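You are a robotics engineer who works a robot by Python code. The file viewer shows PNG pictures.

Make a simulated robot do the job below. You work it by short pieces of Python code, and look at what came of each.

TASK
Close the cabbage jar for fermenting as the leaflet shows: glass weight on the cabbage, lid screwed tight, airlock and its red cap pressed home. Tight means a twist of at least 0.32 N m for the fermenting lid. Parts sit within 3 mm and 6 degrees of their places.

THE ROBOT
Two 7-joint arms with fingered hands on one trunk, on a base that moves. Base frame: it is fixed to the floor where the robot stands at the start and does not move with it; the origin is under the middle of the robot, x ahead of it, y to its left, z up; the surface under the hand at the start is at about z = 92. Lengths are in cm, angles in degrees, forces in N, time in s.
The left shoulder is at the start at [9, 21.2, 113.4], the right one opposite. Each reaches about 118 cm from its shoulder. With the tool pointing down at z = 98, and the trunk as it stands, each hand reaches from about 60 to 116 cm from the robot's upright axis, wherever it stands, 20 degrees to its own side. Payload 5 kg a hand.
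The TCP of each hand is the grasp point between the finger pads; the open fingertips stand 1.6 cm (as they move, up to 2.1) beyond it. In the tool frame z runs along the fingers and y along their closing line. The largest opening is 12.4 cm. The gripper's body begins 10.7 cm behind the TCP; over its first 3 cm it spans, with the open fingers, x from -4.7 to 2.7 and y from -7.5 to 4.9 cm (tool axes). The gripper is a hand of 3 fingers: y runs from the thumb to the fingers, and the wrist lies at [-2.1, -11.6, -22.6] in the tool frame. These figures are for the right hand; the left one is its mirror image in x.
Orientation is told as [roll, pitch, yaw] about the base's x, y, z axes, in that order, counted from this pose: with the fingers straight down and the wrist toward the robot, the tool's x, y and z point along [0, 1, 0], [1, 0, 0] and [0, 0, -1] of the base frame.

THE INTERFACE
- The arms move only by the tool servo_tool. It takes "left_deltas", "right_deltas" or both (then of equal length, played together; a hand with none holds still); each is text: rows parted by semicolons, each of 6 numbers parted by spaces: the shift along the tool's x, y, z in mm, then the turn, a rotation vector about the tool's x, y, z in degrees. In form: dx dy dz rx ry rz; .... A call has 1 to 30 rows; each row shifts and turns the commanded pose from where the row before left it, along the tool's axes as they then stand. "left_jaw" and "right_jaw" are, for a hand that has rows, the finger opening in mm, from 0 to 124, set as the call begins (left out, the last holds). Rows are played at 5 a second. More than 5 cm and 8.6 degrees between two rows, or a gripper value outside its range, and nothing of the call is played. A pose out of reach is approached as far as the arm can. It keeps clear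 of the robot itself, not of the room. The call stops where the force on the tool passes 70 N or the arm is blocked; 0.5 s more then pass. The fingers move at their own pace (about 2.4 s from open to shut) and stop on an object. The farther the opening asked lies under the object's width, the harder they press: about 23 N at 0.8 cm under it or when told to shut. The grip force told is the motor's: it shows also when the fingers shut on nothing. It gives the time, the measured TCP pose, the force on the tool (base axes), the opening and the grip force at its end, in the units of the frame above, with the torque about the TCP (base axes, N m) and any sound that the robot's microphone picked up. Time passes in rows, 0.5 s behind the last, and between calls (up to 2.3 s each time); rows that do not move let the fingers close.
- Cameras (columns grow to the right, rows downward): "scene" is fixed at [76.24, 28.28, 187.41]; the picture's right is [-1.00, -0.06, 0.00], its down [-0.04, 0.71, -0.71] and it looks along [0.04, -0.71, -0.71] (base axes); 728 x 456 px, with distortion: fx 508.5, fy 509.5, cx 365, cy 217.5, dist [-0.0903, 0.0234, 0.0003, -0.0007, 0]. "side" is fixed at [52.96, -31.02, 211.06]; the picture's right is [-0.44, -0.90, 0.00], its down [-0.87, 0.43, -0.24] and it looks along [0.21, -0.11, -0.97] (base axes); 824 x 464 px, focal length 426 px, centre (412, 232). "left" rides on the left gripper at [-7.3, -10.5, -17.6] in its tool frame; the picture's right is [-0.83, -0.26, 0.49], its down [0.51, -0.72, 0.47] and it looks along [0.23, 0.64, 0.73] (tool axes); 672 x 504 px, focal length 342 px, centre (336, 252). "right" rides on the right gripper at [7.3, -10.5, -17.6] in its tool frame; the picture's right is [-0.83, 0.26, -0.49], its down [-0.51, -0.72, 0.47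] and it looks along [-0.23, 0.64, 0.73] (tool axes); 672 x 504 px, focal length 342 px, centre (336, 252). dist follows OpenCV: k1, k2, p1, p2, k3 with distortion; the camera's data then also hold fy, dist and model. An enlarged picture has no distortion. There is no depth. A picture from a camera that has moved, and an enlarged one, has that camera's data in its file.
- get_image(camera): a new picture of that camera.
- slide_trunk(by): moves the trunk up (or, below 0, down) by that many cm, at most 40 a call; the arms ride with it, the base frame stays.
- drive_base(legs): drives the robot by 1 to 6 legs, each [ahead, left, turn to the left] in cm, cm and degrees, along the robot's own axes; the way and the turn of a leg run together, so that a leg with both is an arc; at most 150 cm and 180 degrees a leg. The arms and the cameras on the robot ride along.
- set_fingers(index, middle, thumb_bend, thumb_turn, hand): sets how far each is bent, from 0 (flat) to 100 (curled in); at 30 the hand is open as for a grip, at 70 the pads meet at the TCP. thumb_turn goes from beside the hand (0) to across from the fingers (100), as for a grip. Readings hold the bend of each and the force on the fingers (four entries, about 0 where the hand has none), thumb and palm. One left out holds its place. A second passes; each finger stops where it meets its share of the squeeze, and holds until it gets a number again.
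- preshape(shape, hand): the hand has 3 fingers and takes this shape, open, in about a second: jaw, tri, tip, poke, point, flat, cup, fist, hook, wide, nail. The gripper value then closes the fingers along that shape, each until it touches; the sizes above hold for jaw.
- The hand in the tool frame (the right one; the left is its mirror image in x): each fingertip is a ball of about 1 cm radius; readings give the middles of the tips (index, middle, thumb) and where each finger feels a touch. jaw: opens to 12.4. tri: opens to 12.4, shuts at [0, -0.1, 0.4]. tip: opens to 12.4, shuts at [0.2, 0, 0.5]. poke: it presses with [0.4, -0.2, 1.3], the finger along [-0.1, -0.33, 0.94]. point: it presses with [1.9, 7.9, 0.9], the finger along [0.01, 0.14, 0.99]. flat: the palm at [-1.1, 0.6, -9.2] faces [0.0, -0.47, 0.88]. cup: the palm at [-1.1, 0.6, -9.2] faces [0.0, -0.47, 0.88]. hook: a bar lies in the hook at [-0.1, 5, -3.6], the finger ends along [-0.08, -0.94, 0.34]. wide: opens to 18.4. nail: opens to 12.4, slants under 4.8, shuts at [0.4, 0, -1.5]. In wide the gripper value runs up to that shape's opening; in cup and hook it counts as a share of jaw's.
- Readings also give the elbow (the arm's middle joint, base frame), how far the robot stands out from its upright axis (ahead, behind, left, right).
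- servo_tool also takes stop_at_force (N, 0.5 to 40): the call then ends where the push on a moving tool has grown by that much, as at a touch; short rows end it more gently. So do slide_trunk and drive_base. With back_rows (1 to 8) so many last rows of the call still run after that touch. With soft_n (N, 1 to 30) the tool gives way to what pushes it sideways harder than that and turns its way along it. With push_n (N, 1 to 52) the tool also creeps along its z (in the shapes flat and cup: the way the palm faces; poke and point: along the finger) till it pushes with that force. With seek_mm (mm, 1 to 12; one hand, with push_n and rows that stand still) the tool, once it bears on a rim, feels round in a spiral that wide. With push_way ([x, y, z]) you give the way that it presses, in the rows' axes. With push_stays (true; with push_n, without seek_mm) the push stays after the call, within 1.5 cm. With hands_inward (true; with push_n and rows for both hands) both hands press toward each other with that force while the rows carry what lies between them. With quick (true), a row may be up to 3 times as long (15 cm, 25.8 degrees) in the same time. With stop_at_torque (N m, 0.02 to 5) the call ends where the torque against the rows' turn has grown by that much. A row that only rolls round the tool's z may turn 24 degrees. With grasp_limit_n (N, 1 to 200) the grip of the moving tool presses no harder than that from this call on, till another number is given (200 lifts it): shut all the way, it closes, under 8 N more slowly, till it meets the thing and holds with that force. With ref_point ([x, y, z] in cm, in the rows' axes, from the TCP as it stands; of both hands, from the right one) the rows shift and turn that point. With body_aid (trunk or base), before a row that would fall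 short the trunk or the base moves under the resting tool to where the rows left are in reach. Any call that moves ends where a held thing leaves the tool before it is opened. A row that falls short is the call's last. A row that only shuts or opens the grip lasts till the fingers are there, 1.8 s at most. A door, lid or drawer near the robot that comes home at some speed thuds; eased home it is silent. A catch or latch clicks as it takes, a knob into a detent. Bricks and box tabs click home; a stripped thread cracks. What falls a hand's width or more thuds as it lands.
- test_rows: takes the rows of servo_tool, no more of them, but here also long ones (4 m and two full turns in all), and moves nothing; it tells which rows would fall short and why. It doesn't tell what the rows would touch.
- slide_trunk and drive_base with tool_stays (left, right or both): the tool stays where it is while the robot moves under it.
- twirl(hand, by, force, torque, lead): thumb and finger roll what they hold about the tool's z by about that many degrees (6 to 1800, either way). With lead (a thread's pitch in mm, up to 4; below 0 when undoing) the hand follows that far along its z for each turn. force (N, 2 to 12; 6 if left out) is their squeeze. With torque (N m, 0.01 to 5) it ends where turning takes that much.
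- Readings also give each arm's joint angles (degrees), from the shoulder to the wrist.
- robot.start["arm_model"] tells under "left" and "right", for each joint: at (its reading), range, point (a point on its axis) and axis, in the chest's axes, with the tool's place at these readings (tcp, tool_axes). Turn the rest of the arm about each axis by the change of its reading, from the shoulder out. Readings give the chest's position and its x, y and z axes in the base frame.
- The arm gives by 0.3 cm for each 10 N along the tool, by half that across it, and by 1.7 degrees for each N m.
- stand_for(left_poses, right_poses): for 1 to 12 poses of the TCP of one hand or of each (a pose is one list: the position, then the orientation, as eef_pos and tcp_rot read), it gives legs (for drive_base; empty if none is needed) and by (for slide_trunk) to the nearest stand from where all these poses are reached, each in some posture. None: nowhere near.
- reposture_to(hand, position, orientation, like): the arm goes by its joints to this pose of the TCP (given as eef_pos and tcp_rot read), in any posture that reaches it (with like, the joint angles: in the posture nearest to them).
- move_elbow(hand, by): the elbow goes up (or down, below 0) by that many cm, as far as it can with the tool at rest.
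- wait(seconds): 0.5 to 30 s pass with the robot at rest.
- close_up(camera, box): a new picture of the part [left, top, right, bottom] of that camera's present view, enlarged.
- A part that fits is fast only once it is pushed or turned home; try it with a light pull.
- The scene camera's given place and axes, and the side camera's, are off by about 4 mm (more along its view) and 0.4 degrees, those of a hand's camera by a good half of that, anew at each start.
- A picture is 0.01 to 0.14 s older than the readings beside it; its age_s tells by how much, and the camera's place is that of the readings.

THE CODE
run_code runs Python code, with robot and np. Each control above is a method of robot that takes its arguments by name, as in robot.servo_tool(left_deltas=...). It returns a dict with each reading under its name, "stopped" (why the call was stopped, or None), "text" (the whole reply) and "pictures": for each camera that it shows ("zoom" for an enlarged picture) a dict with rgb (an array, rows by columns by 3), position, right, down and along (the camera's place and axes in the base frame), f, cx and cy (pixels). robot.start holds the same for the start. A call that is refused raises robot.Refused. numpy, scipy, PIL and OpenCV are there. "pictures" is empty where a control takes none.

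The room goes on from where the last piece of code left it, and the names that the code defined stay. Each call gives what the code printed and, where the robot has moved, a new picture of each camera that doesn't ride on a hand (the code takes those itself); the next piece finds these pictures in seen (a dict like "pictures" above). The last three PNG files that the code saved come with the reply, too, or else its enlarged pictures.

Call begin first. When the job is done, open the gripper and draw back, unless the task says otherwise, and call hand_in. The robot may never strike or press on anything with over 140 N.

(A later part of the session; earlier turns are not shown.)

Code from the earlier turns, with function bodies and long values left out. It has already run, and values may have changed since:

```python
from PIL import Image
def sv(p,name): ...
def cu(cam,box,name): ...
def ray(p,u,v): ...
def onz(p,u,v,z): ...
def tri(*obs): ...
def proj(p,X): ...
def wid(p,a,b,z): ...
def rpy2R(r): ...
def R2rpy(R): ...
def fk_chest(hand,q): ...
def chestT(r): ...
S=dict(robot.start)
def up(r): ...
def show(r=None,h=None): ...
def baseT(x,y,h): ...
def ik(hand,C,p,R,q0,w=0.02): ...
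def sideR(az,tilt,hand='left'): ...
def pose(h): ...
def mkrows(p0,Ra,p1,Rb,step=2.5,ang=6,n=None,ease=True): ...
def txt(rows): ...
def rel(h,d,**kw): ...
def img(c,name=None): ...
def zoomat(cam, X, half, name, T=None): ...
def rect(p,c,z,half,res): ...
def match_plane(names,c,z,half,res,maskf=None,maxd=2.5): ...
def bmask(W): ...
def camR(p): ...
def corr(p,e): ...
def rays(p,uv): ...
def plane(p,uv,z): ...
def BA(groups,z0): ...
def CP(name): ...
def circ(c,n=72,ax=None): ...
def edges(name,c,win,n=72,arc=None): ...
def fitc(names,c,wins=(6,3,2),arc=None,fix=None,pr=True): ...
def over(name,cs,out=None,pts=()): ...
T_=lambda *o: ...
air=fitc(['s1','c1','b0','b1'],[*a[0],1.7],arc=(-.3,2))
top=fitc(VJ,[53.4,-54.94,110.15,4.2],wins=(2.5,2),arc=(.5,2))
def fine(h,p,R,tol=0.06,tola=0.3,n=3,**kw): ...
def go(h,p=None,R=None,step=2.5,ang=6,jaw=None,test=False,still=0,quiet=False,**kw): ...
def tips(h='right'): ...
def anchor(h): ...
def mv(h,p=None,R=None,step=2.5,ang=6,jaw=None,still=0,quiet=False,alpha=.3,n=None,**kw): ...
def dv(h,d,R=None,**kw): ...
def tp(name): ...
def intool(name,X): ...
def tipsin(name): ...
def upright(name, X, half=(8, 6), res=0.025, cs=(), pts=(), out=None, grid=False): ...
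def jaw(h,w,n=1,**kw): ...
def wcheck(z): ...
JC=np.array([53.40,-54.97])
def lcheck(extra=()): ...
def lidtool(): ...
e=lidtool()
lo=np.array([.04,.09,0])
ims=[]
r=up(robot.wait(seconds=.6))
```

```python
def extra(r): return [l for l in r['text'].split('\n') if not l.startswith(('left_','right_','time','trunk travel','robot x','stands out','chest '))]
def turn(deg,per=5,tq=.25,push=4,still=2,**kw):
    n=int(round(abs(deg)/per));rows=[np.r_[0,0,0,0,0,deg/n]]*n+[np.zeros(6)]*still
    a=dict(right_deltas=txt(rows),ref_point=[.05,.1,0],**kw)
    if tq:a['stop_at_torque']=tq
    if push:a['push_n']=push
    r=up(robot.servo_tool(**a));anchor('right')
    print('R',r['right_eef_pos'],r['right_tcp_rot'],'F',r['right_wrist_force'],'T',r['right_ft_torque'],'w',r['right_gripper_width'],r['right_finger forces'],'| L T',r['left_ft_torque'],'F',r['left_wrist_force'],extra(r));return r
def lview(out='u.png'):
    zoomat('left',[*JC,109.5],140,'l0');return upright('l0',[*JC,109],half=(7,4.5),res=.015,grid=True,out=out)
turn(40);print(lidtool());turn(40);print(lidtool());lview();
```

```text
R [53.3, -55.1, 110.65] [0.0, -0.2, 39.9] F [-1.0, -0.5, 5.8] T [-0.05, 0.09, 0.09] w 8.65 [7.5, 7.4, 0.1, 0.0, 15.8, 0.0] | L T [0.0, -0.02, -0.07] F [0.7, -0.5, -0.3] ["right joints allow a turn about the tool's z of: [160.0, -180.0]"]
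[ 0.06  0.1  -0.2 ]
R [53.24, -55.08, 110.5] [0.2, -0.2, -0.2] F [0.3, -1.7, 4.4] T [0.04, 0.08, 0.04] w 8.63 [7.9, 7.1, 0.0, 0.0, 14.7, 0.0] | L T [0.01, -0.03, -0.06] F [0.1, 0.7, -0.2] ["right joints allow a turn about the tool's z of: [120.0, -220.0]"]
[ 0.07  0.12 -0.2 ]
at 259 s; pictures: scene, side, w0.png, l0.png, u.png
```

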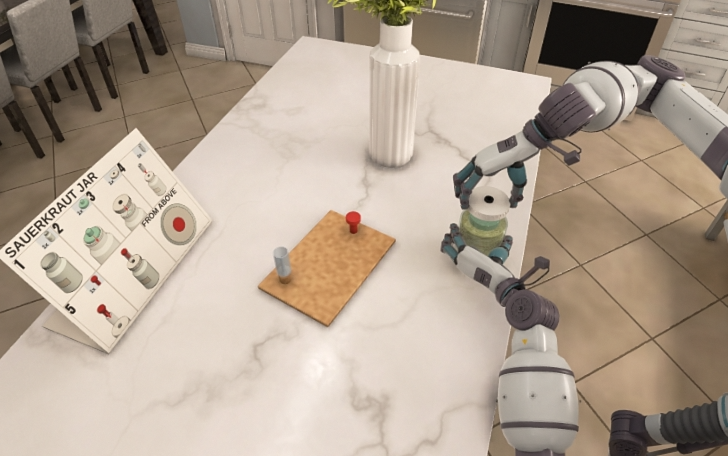

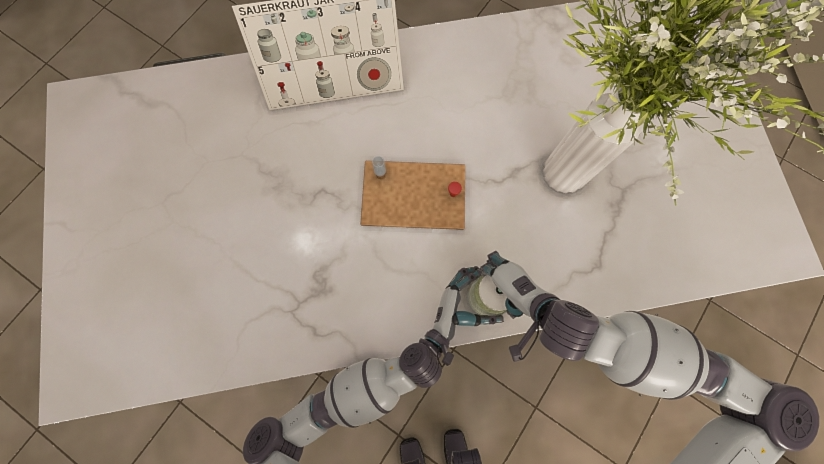

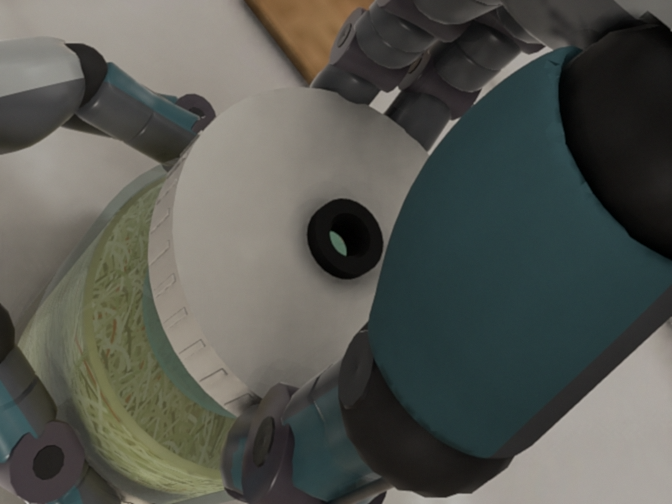

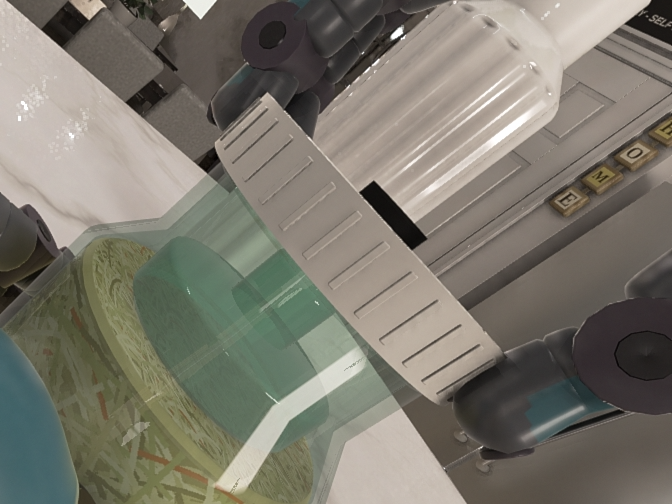

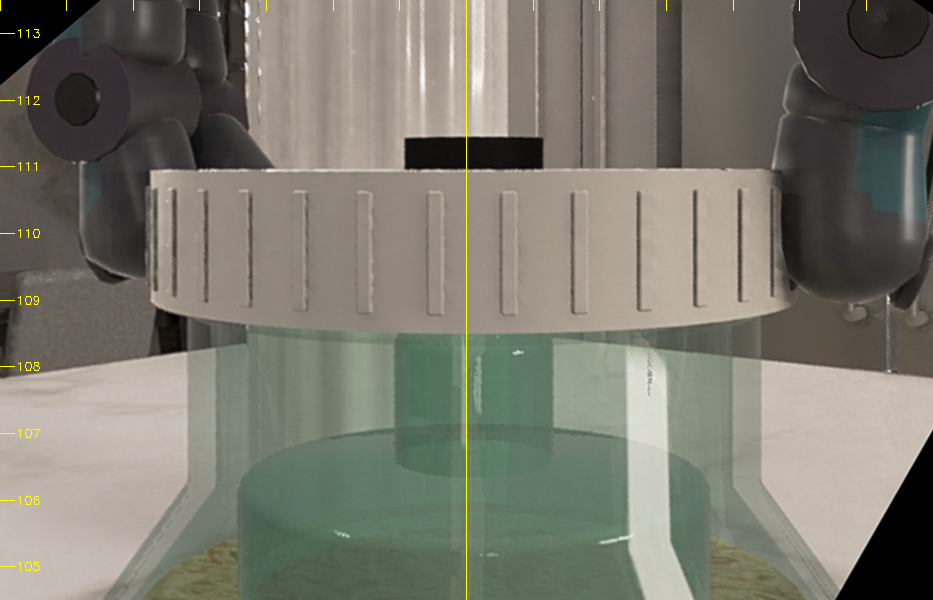

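```python
turn(55)
def grom(name='l0'):
    # height of the grommet's top in the left camera
    im=lview(None);g=im[:,455:495].max(2).mean(1);ys=np.where(g<45)[0];ys=ys[(ys>60)&(ys<300)]
    return 109+(300-ys.min())*.015 if len(ys) else None
print('grommet top',grom())
def regrip(yaw=80,ws=(96,92,88,84.5,81),lim=16):
    zl=pose('right')[0][2]
    r=up(robot.servo_tool(right_deltas='0 0 -1 0 0 0;0 0 0 0 0 0'))
    jaw('right',110,2);anchor('right')
    Rn=rpy2R([0,0,yaw]);p=np.r_[JC,zl]-Rn@np.array([.04,.09,0])
    mv('right',p,Rn,ang=7,still=1,quiet=True,stop_at_force=8)
    e=lidtool();print('open',S['right_eef_pos'],S['right_tcp_rot'],e)
    for w in ws: r=jaw('right',w,1,grasp_limit_n=lim)
    r=up(robot.wait(seconds=.5));print('grip',r['right_gripper_width'],r['right_finger forces'],r['right_wrist_force'],r['right_ft_torque'],lidtool())
regrip()
print('grommet top',grom());lview();
```

```text
R [53.17, -55.02, 110.57] [0.0, -0.3, -55.1] F [-1.2, -1.5, 2.6] T [-0.02, -0.02, 0.09] w 8.6 [8.0, 7.2, 0.0, 0.1, 13.9, 0.0] | L T [-0.04, 0.0, -0.07] F [1.4, 0.0, 1.0] ["right joints allow a turn about the tool's z of: [80.0, -270.0]"]
grommet top 111.295
open [53.6, -54.93, 110.47] [-0.1, -0.5, 79.7] [ 0.2   0.02 -0.2 ]
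grip 8.71 [6.8, 5.5, 0.0, 0.1, 14.3, 0.1] [0.6, -1.5, 0.6] [-0.08, 0.0, -0.05] [ 0.16  0.03 -0.2 ]
grommet top 111.355
at 274 s; pictures: scene, side, w0.png, l0.png, u.png
```

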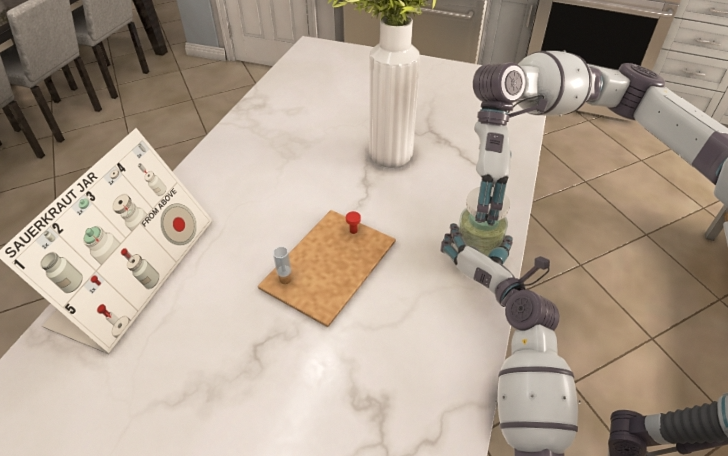

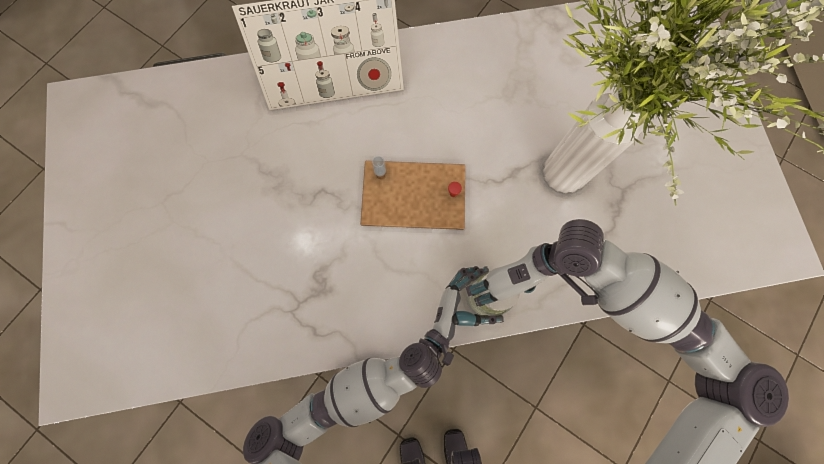

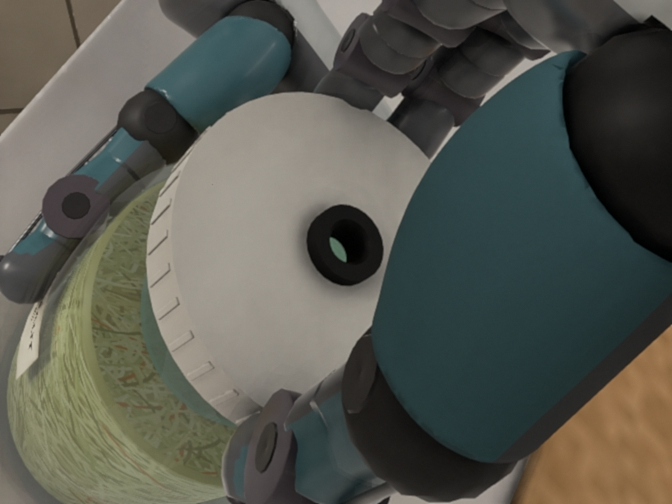

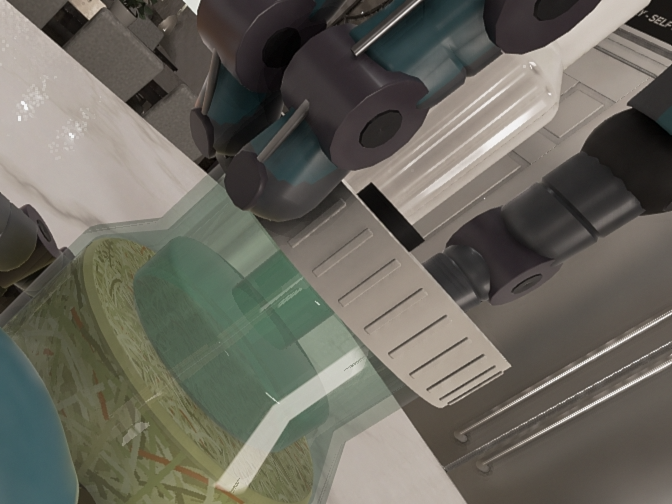

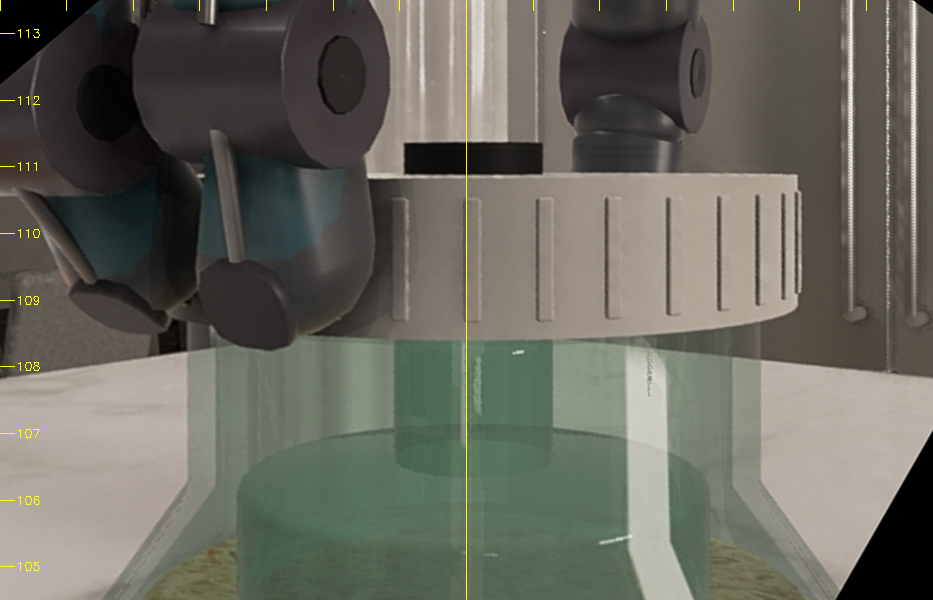

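```python
def turn(deg,per=5,tq=.25,push=4,still=2,ref=(.05,.1,0),**kw):
    n=int(round(abs(deg)/per));rows=[np.r_[0,0,0,0,0,deg/n]]*n+[np.zeros(6)]*still
    a=dict(right_deltas=txt(rows),ref_point=list(map(float,ref)),**kw)
    if tq:a['stop_at_torque']=tq
    if push:a['push_n']=push
    r=up(robot.servo_tool(**a));anchor('right')
    print('R',r['right_eef_pos'],r['right_tcp_rot'],'F',r['right_wrist_force'],'T',r['right_ft_torque'],'w',r['right_gripper_width'],r['right_finger forces'],'| L T',r['left_ft_torque'],'F',r['left_wrist_force'],[x for x in extra(r) if 'allow' not in x]);return r
for k in range(3):
    r=turn(45,per=3,tq=.2,ref=(.14,.05,0));print(lidtool(),grom())
    if r['stopped']:break
lview();
```

```text
R [53.45, -55.09, 110.31] [0.2, -0.4, 35.0] F [1.0, -4.2, 4.5] T [0.03, -0.02, 0.06] w 8.66 [4.0, 4.4, 0.0, 0.1, 10.1, 0.0] | L T [-0.02, -0.05, 0.05] F [-0.3, 2.5, 0.5] []
[ 0.13  0.08 -0.2 ] 111.325
R [53.36, -55.06, 110.38] [0.4, -0.2, -10.3] F [-0.8, -3.7, 4.7] T [-0.01, 0.01, 0.12] w 8.57 [6.9, 6.5, 0.0, 0.0, 13.2, 0.0] | L T [-0.03, -0.03, -0.02] F [1.6, 1.8, 0.2] []
[ 0.12  0.15 -0.2 ] 111.265
R [53.16, -55.0, 110.12] [0.4, -0.1, -55.2] F [0.3, -4.7, 4.7] T [-0.24, -0.17, 0.02] w 8.57 [7.1, 6.7, 0.0, 0.0, 10.2, 0.0] | L T [-0.04, -0.08, -0.01] F [0.4, 3.2, -0.8] []
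[ 0.1   0.23 -0.2 ] 111.235
at 286 s; pictures: scene, side, w0.png, l0.png, u.png
```

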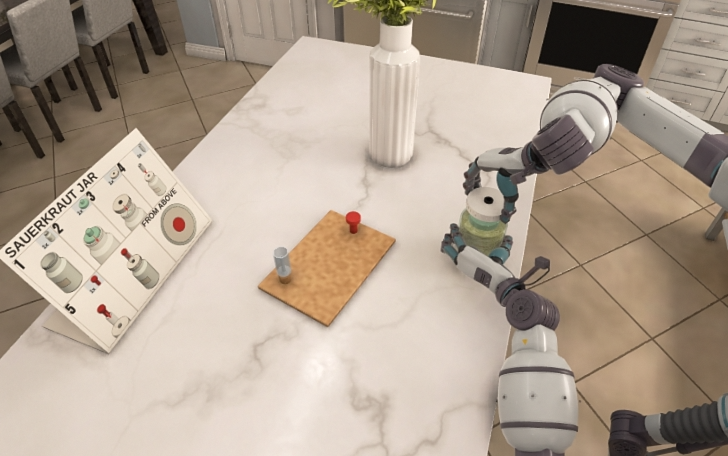

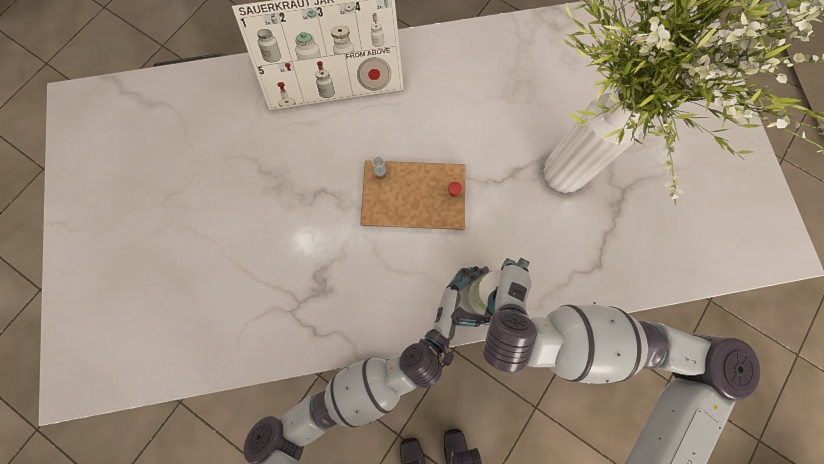

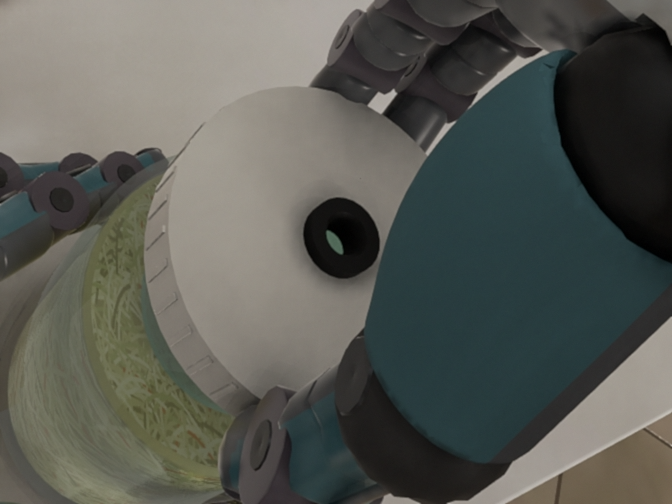

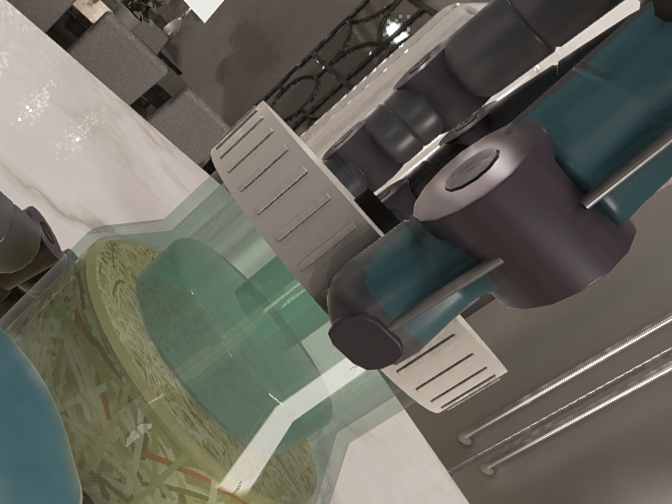

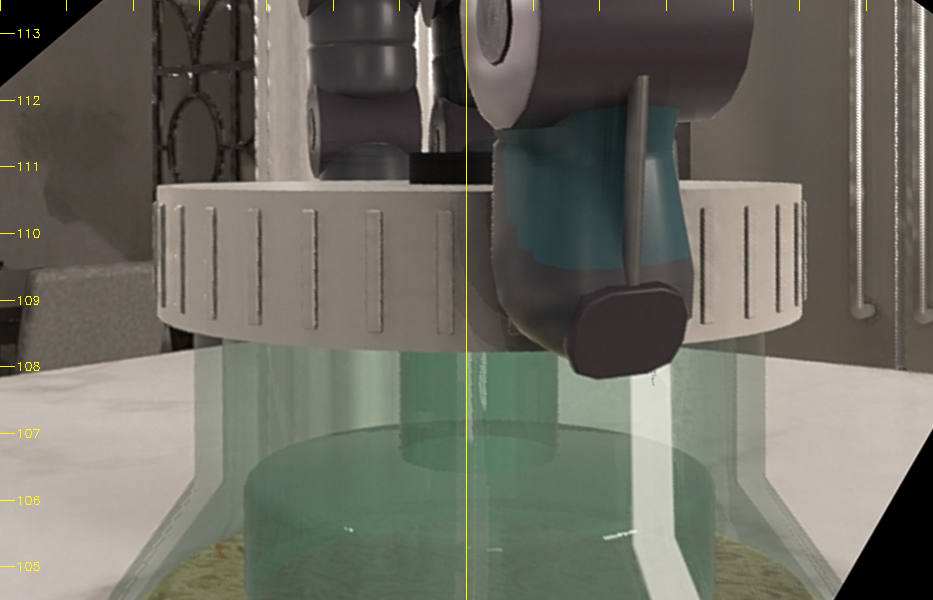

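```python
def regrip(yaw=80,ws=(96,92,88,84.5,81),lim=16,zl=None):
    zl=zl or pose('right')[0][2]
    r=up(robot.servo_tool(right_deltas='0 0 -1 0 0 0;0 0 0 0 0 0'))
    jaw('right',110,2);anchor('right')
    Rn=rpy2R([0,0,yaw]);p=np.r_[JC,zl]-Rn@np.array([.04,.09,0])
    mv('right',p,Rn,ang=7,still=1,quiet=True,stop_at_force=8,alpha=.5)
    e=lidtool();print('open',S['right_eef_pos'],S['right_tcp_rot'],e)
    dv('right',Rn@np.array([e[0]-.05,e[1]-.1,0]),Rn,quiet=True,alpha=0,still=1);print(lidtool())
    for w in ws: r=jaw('right',w,1,grasp_limit_n=lim)
    r=up(robot.wait(seconds=.5));e=lidtool();print('grip',r['right_gripper_width'],r['right_finger forces'],r['right_wrist_force'],r['right_ft_torque'],e);return e
e=regrip(zl=110.15,lim=20)
for k in range(3):
    r=turn(45,per=3,tq=.2,ref=(e[0],e[1],0));print(lidtool(),grom())
    if r['stopped']:break
lview();
```

```text
open [53.56, -54.85, 110.24] [-0.2, -0.2, 80.0] [ 0.19  0.17 -0.2 ]
[ 0.05  0.08 -0.2 ]
grip 8.58 [7.0, 7.4, 0.0, 0.0, 16.0, 0.1] [0.4, -1.2, 0.1] [-0.04, 0.04, 0.05] [ 0.03  0.18 -0.2 ]
R [53.26, -54.96, 110.0] [-0.1, -0.1, 35.1] F [1.3, -3.9, 2.7] T [-0.02, -0.07, 0.02] w 8.37 [6.9, 7.9, 0.1, 0.1, 15.5, 0.0] | L T [0.01, -0.06, -0.05] F [0.2, 2.7, 1.3] []
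[-0.07  0.26 -0.2 ] 111.205
R [53.3, -54.98, 109.84] [0.0, -0.2, -10.2] F [-0.4, -3.4, 3.8] T [-0.01, 0.04, -0.01] w 8.71 [4.9, 6.2, 0.1, 0.0, 10.8, 0.1] | L T [0.01, -0.04, -0.09] F [0.8, 2.5, 0.9] []
[-0.09  0.33 -0.2 ] 111.13
R [53.28, -54.85, 109.89] [0.0, -0.2, -55.1] F [0.3, -3.3, 2.7] T [-0.12, -0.04, 0.03] w 8.56 [6.4, 7.5, 0.0, 0.1, 10.3, 0.0] | L T [0.0, -0.03, 0.0] F [0.1, 3.3, 1.0] []
[ 0.1  -0.02 -0.2 ] None
at 309 s; pictures: scene, side, w0.png, l0.png, u.png
```

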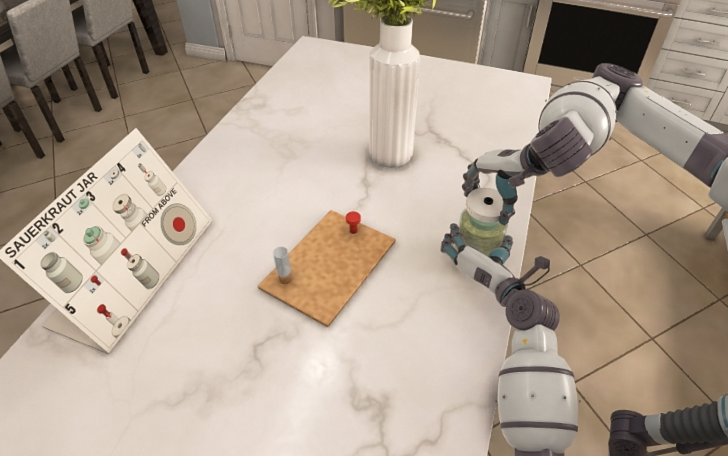

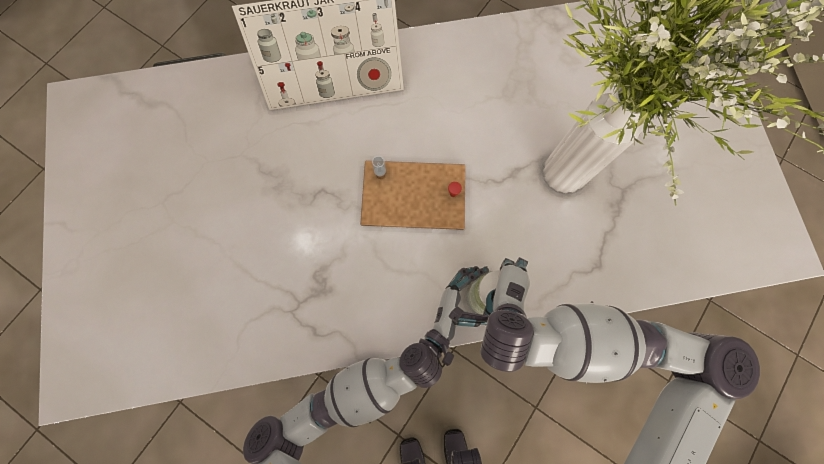

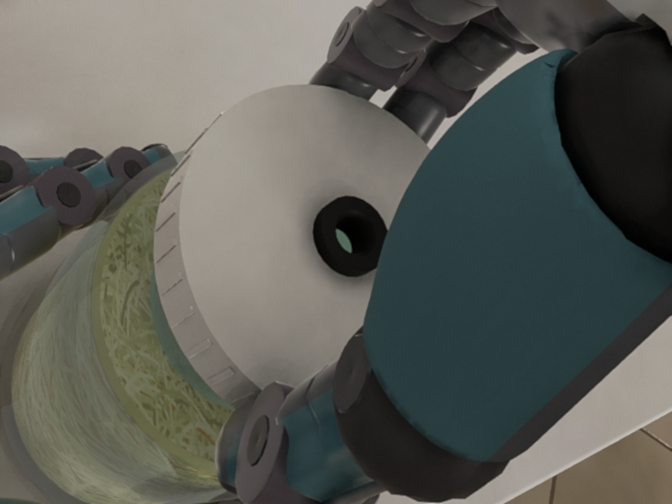

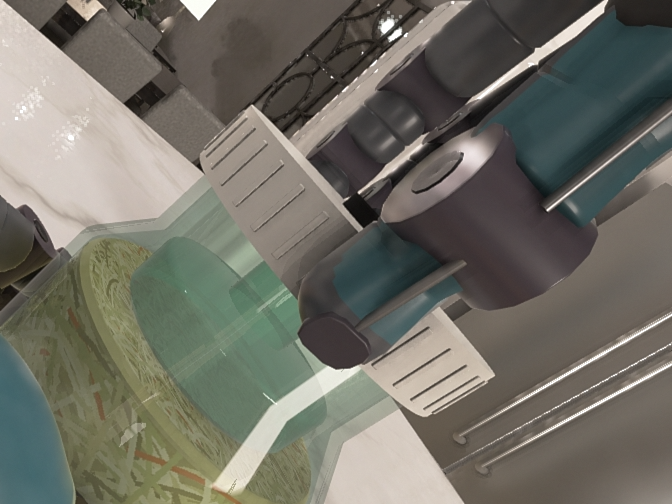

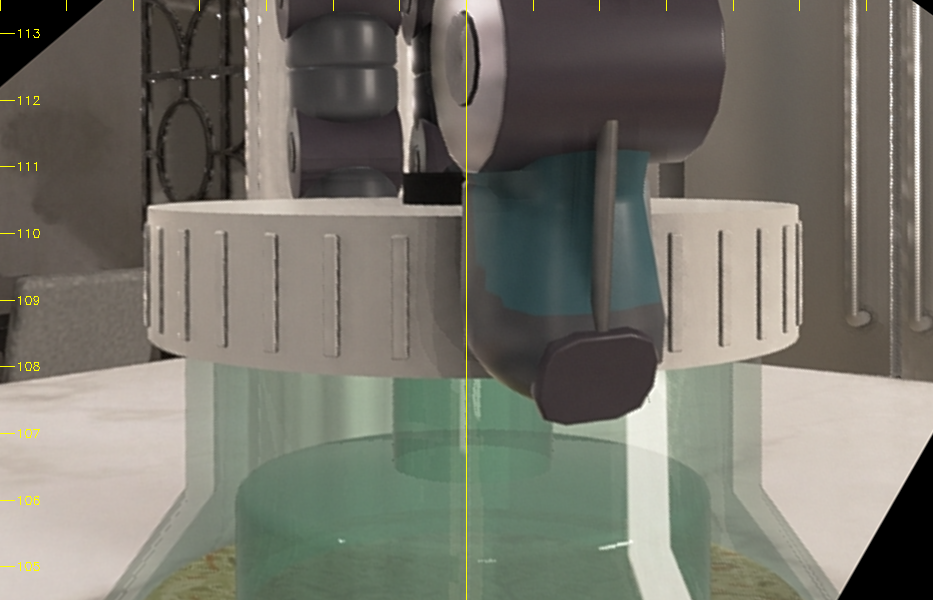

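```python
e=regrip(zl=110.0,lim=20,ws=(96,92,88,84.5,78))
for k in range(4):
    r=turn(33,per=2,tq=.2,push=3,ref=(e[0],e[1],0));print(lidtool(),grom())
    if r['stopped']:break
lview();
```

```text
open [53.39, -55.01, 109.89] [0.2, 0.2, 79.8] [ 0.05  0.3  -0.2 ]
[ 0.02  0.13 -0.2 ]
grip 8.53 [7.6, 8.7, 0.0, 0.1, 19.3, 0.1] [-1.1, -3.2, 0.7] [-0.03, -0.01, 0.02] [ 0.02  0.24 -0.2 ]
R [53.34, -55.01, 109.82] [0.1, 0.0, 55.1] F [1.6, -2.4, -0.4] T [0.02, -0.02, 0.12] w 8.54 [8.5, 9.4, 0.0, 0.0, 18.4, 0.0] | L T [-0.01, -0.04, -0.12] F [0.1, 2.4, -0.3] ['stopped in row 13 (right hand): the torque grew by the amount asked; the commanded pose is now the measured one']
[-0.04  0.24 -0.2 ] 111.025
at 326 s; pictures: scene, side, w0.png, l0.png, u.png
```

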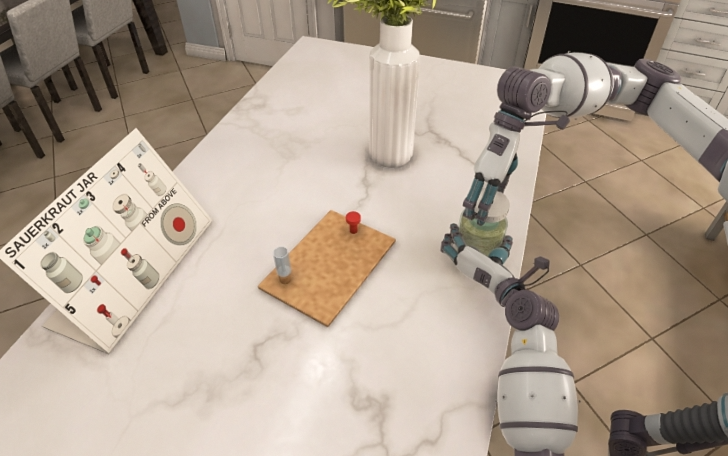

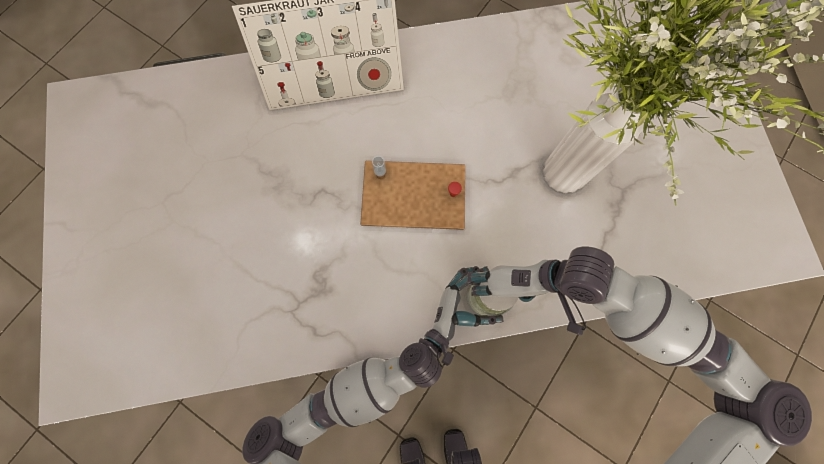

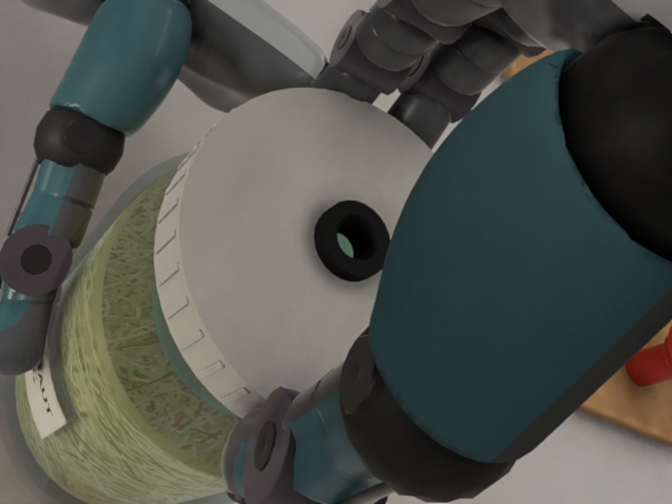

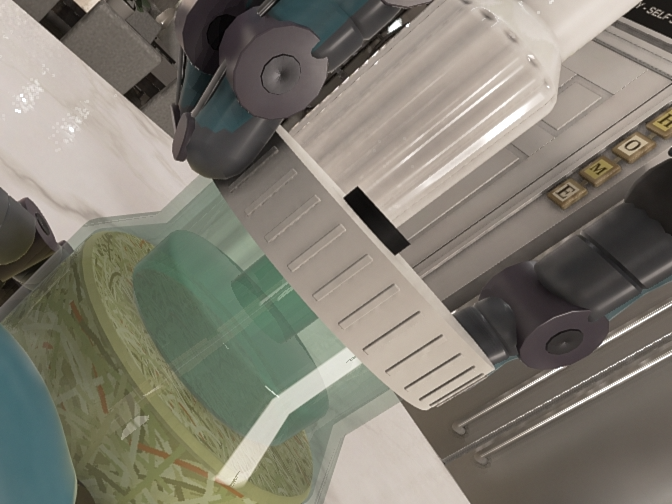

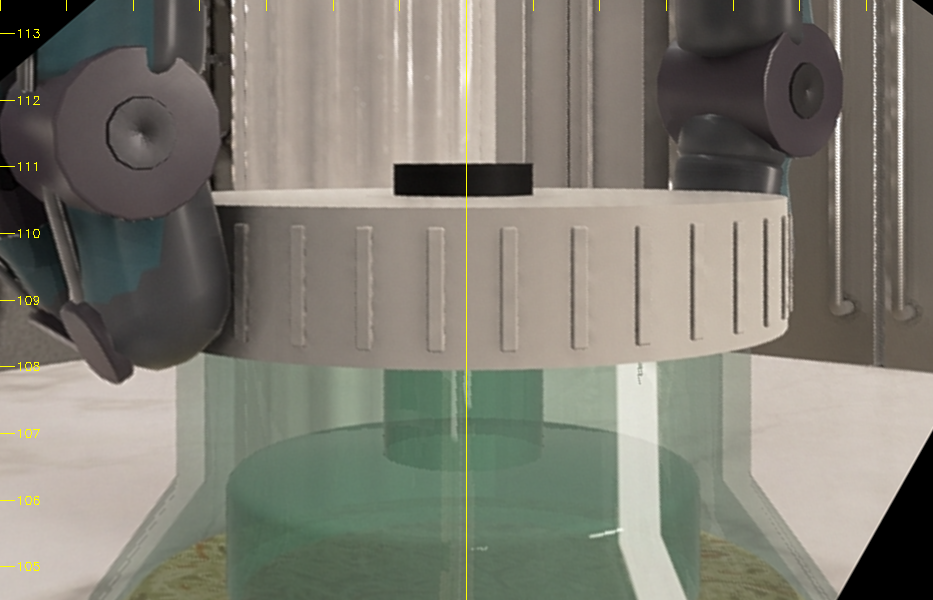

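```python
def tqmean(n=3):
    a=[];b=[]
    for i in range(n):
        r=up(robot.wait(seconds=.5));a.append(r['right_ft_torque']);b.append(r['left_ft_torque'])
    return np.round(np.mean(a,0),3),np.round(np.mean(b,0),3)
for k in range(14):
    r=up(robot.servo_tool(right_deltas='0 0 0 0 0 0.75;0 0 0 0 0 0.75',ref_point=[0,.2,0]))
    t0_=r['right_ft_torque'][2];a,b=tqmean(2)
    print(k,S['right_tcp_rot'],t0_,'R',a,'L',b,S['right_finger forces'],S['right_wrist_force'],[x for x in extra(r) if 'allow' not in x])
    if a[2]>.43 or r['stopped']:break
lview();
```

```text
0 [-0.2, 0.1, 53.8] 0.29 R [ 0.025 -0.005  0.24 ] L [ 0.   -0.04 -0.11] [8.4, 8.9, 0.1, 0.0, 18.9, 0.0] [1.7, -2.8, 0.3] []
1 [-0.1, 0.1, 52.1] 0.3 R [-0.005  0.03   0.305] L [ 0.005 -0.055 -0.13 ] [9.0, 8.7, 0.0, 0.1, 18.8, 0.1] [0.6, -3.2, -0.9] []
2 [-0.1, 0.2, 50.9] 0.34 R [-0.01  -0.025  0.33 ] L [-0.005 -0.055 -0.14 ] [9.1, 8.6, 0.0, 0.1, 18.8, 0.0] [0.3, -3.0, 0.5] []
3 [-0.1, 0.2, 49.4] 0.35 R [ 0.02  -0.015  0.34 ] L [-0.01  -0.055 -0.175] [9.4, 9.8, 0.0, 0.0, 17.8, 0.0] [2.4, -3.0, -0.6] []
4 [0.0, 0.2, 47.8] 0.4 R [-0.01  -0.035  0.375] L [ 0.01  -0.05  -0.195] [9.0, 9.3, 0.1, 0.0, 18.5, 0.1] [0.8, -3.0, -0.3] []
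5 [-0.2, 0.1, 46.3] 0.43 R [-0.005 -0.02   0.425] L [-0.015 -0.035 -0.195] [9.1, 9.2, 0.1, 0.1, 18.9, 0.0] [0.3, -4.1, 0.3] []
6 [-0.1, 0.2, 45.0] 0.43 R [-0.02  -0.015  0.46 ] L [-0.025 -0.025 -0.265] [9.1, 9.0, 0.1, 0.1, 19.1, 0.1] [0.3, -2.9, 0.6] []
at 337 s; pictures: scene, side, l0.png, u.png
```

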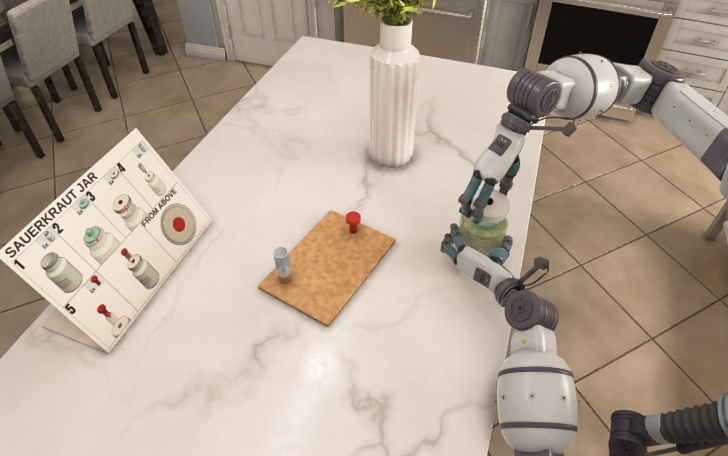

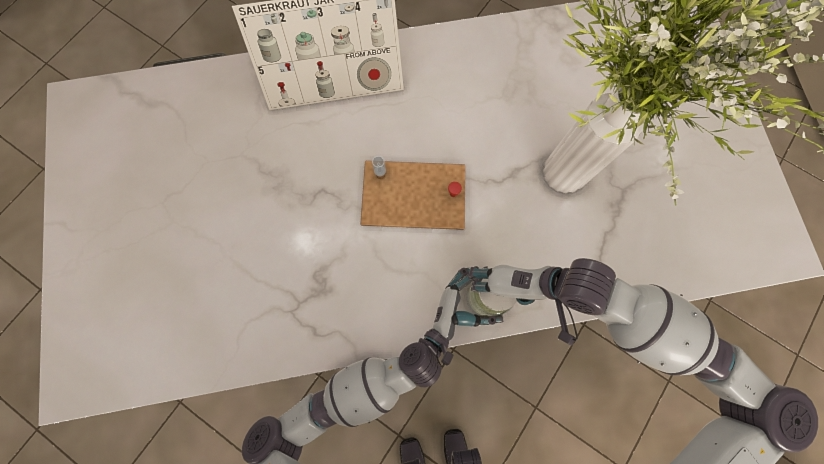

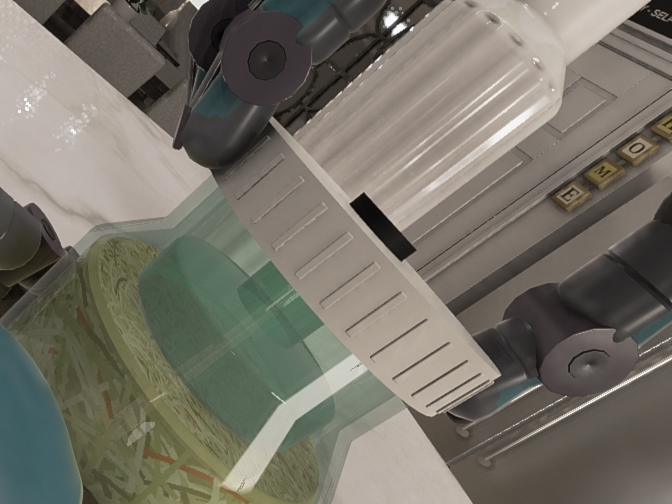

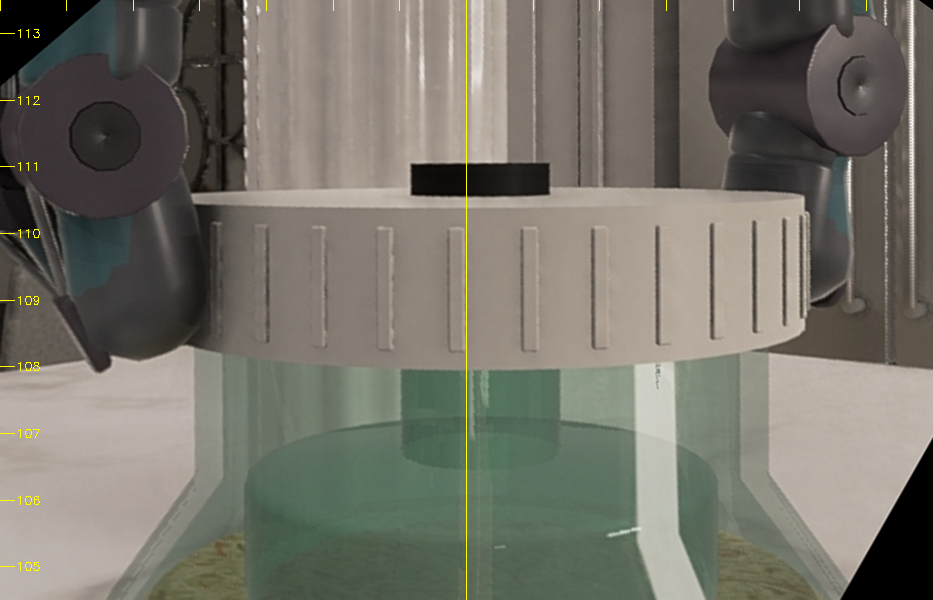

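```python
jaw('right',110,2);anchor('right')
dv('right',[0,0,4],step=1,quiet=True)
obs=[]
for i,yw in enumerate((55,-10)):
    mv('right',[*JC,119],rpy2R([0,0,yw]),step=1.5,still=2,quiet=True)
    zoomat('right',[*JC,111],70,'g%d'%i)
zoomat('scene',[*JC,110],38,'w1');zoomat('left',[*JC,110],130,'l0')
VG=['g0','g1','w1']
lt=fitc(VG,[*JC,110.45,4.71],wins=(8,4,2),arc=(-.2,2),fix='r')
gt=fitc(VG,[*JC,110.9,1.0],wins=(8,4,2),arc=(0,2))
for n in VG: fitc([n],gt,arc=(0,2),fix='rz')
Image.fromarray(np.hstack([over(n,[lt,gt,[*gt[:3],.58]])[:453,:672] for n in VG])).save('o.png');show()
```

```text
[ 53.32 -54.9  110.29   4.71] inl 73 / 87
[ 53.34 -54.89 110.82   1.02] inl 84 / 100
[ 53.33 -54.89 110.82   1.02] inl 36 / 36
[ 53.34 -54.89 110.82   1.02] inl 36 / 36
[ 53.4  -54.95 110.82   1.02] inl 36 / 36
stopped None t 345.2
left pos [53.58, -54.63, 99.42] rot [-75.2, 0.0, -10.4] F [0.2, -0.7, -0.6] T [-0.03, -0.02, -0.16] w 10.97 g 19.9
   q [63.5, 28.2, -63.6, 121.2, 3.0, -41.1, 125.0] elb [44.63, 12.23, 91.93] ff [9.1, 8.3, 0.0, 0.1, 17.4, 0.0] tips [[-0.83, 6.14, 0.57], [1.57, 6.03, 0.54], [0.02, -6.57, 0.4]]
right pos [53.39, -55.04, 118.95] rot [0.2, -0.1, -10.1] F [0.0, -0.2, -0.8] T [0.01, 0.02, 0.02] w 10.94 g 0.0
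   q [118.1, 62.9, -69.4, 128.3, 73.1, -87.5, 58.0] elb [13.1, -86.2, 127.8] ff [0.0, 0.0, 0.0, 0.1, 0.0, 0.1] tips [[1.21, 6.36, 0.47], [-1.31, 6.44, 0.43], [-0.02, -6.59, 0.36]]
at 345 s; pictures: scene, side, g1.png, w1.png, l0.png
```

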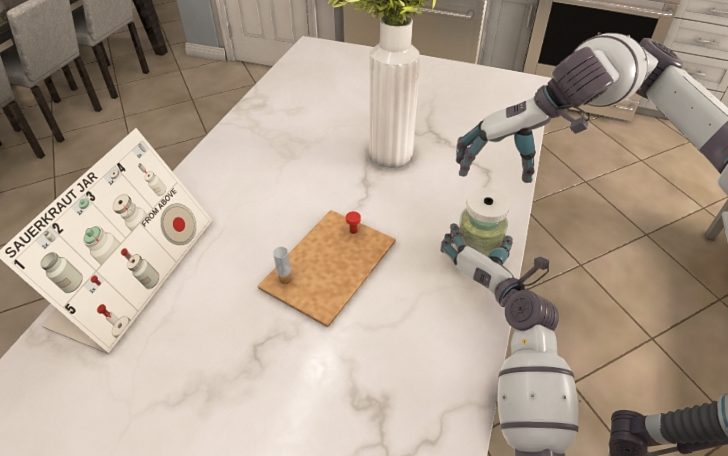

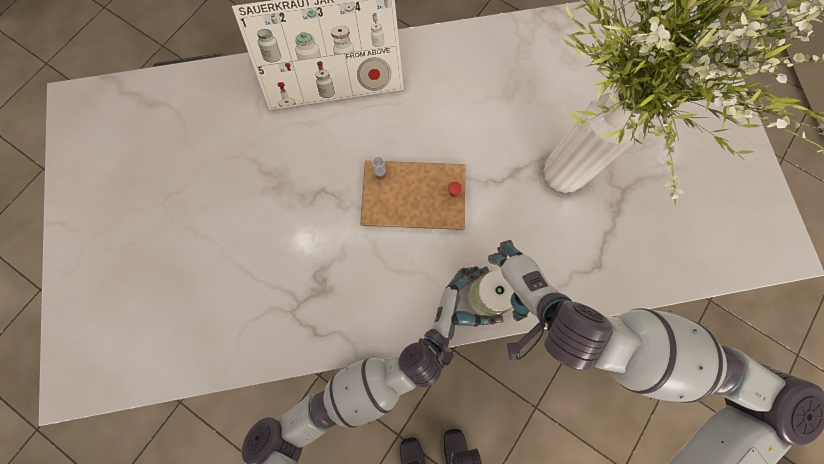

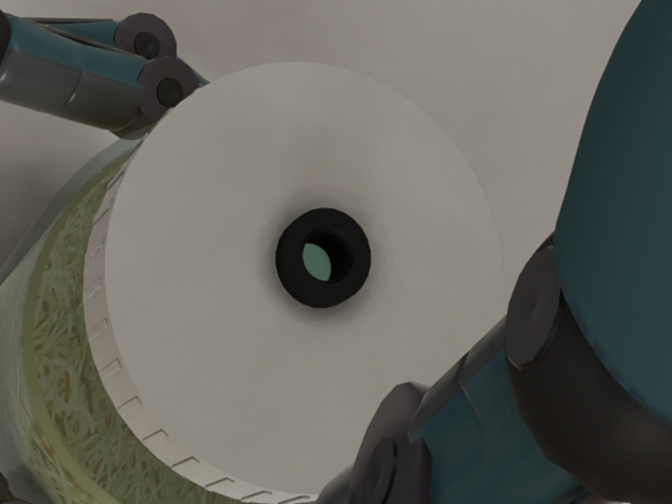

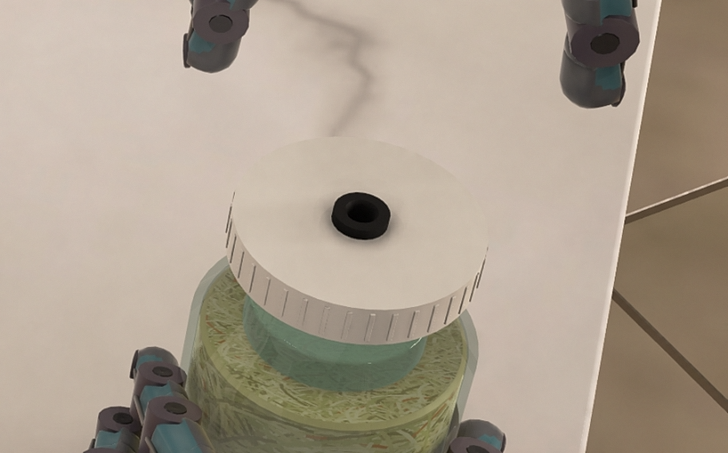

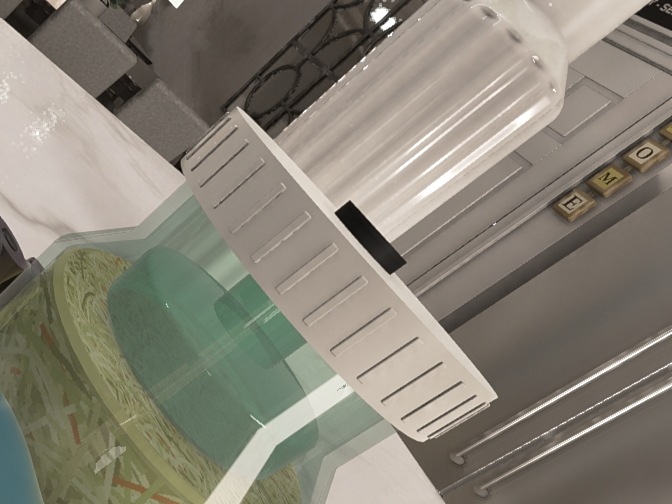

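```python
G=np.array([53.35,-54.90,110.82])
RA=rpy2R([0,0,0])
go('right',[98.6,-44.1,110],RA,test=True)
mv('right',[75,-50,119],RA,step=2.5,jaw=54,quiet=True)
mv('right',[98.6,-44.1,112],RA,step=2.2,still=2)
zoomat('right',[98.7,-44.1,99],65,'w0');zoomat('scene',[98.7,-44.1,99],38,'w1');zoomat('left',[98.7,-44.1,98],60,'l0')
a=fitc(['w0'],air,arc=(-.3,2),fix='rz');print(intool('w0',a))
upright('w1',[98.7,-44.1,98],half=(4,7),res=.02,grid=True,out='u.png');
```

```text
every row is in reach
right fingertips at the last pose, as now bent (base frame): [[104.9, -42.8, 109.4], [104.9, -45.3, 109.4], [91.9, -44.0, 109.7]]
stopped None t 351.3
right pos [98.64, -44.15, 112.19] rot [0.0, 0.2, -0.2] F [0.4, -0.3, -0.6] T [0.02, -0.01, 0.0] w 5.38 g 0.1
   q [117.8, 10.2, -76.6, 46.9, 68.4, -66.3, 21.9] elb [44.85, -57.7, 127.0] ff [0.1, 0.0, 0.0, 0.0, 0.1, 0.1] tips [[1.19, 3.64, 0.54], [-1.17, 3.68, 0.49], [-0.05, -3.82, 0.42]]
[ 98.75 -44.24 102.83   1.44] inl 43 / 43
[-0.08  0.16  9.29]
at 351 s; pictures: scene, side, w1.png, l0.png, u.png
```

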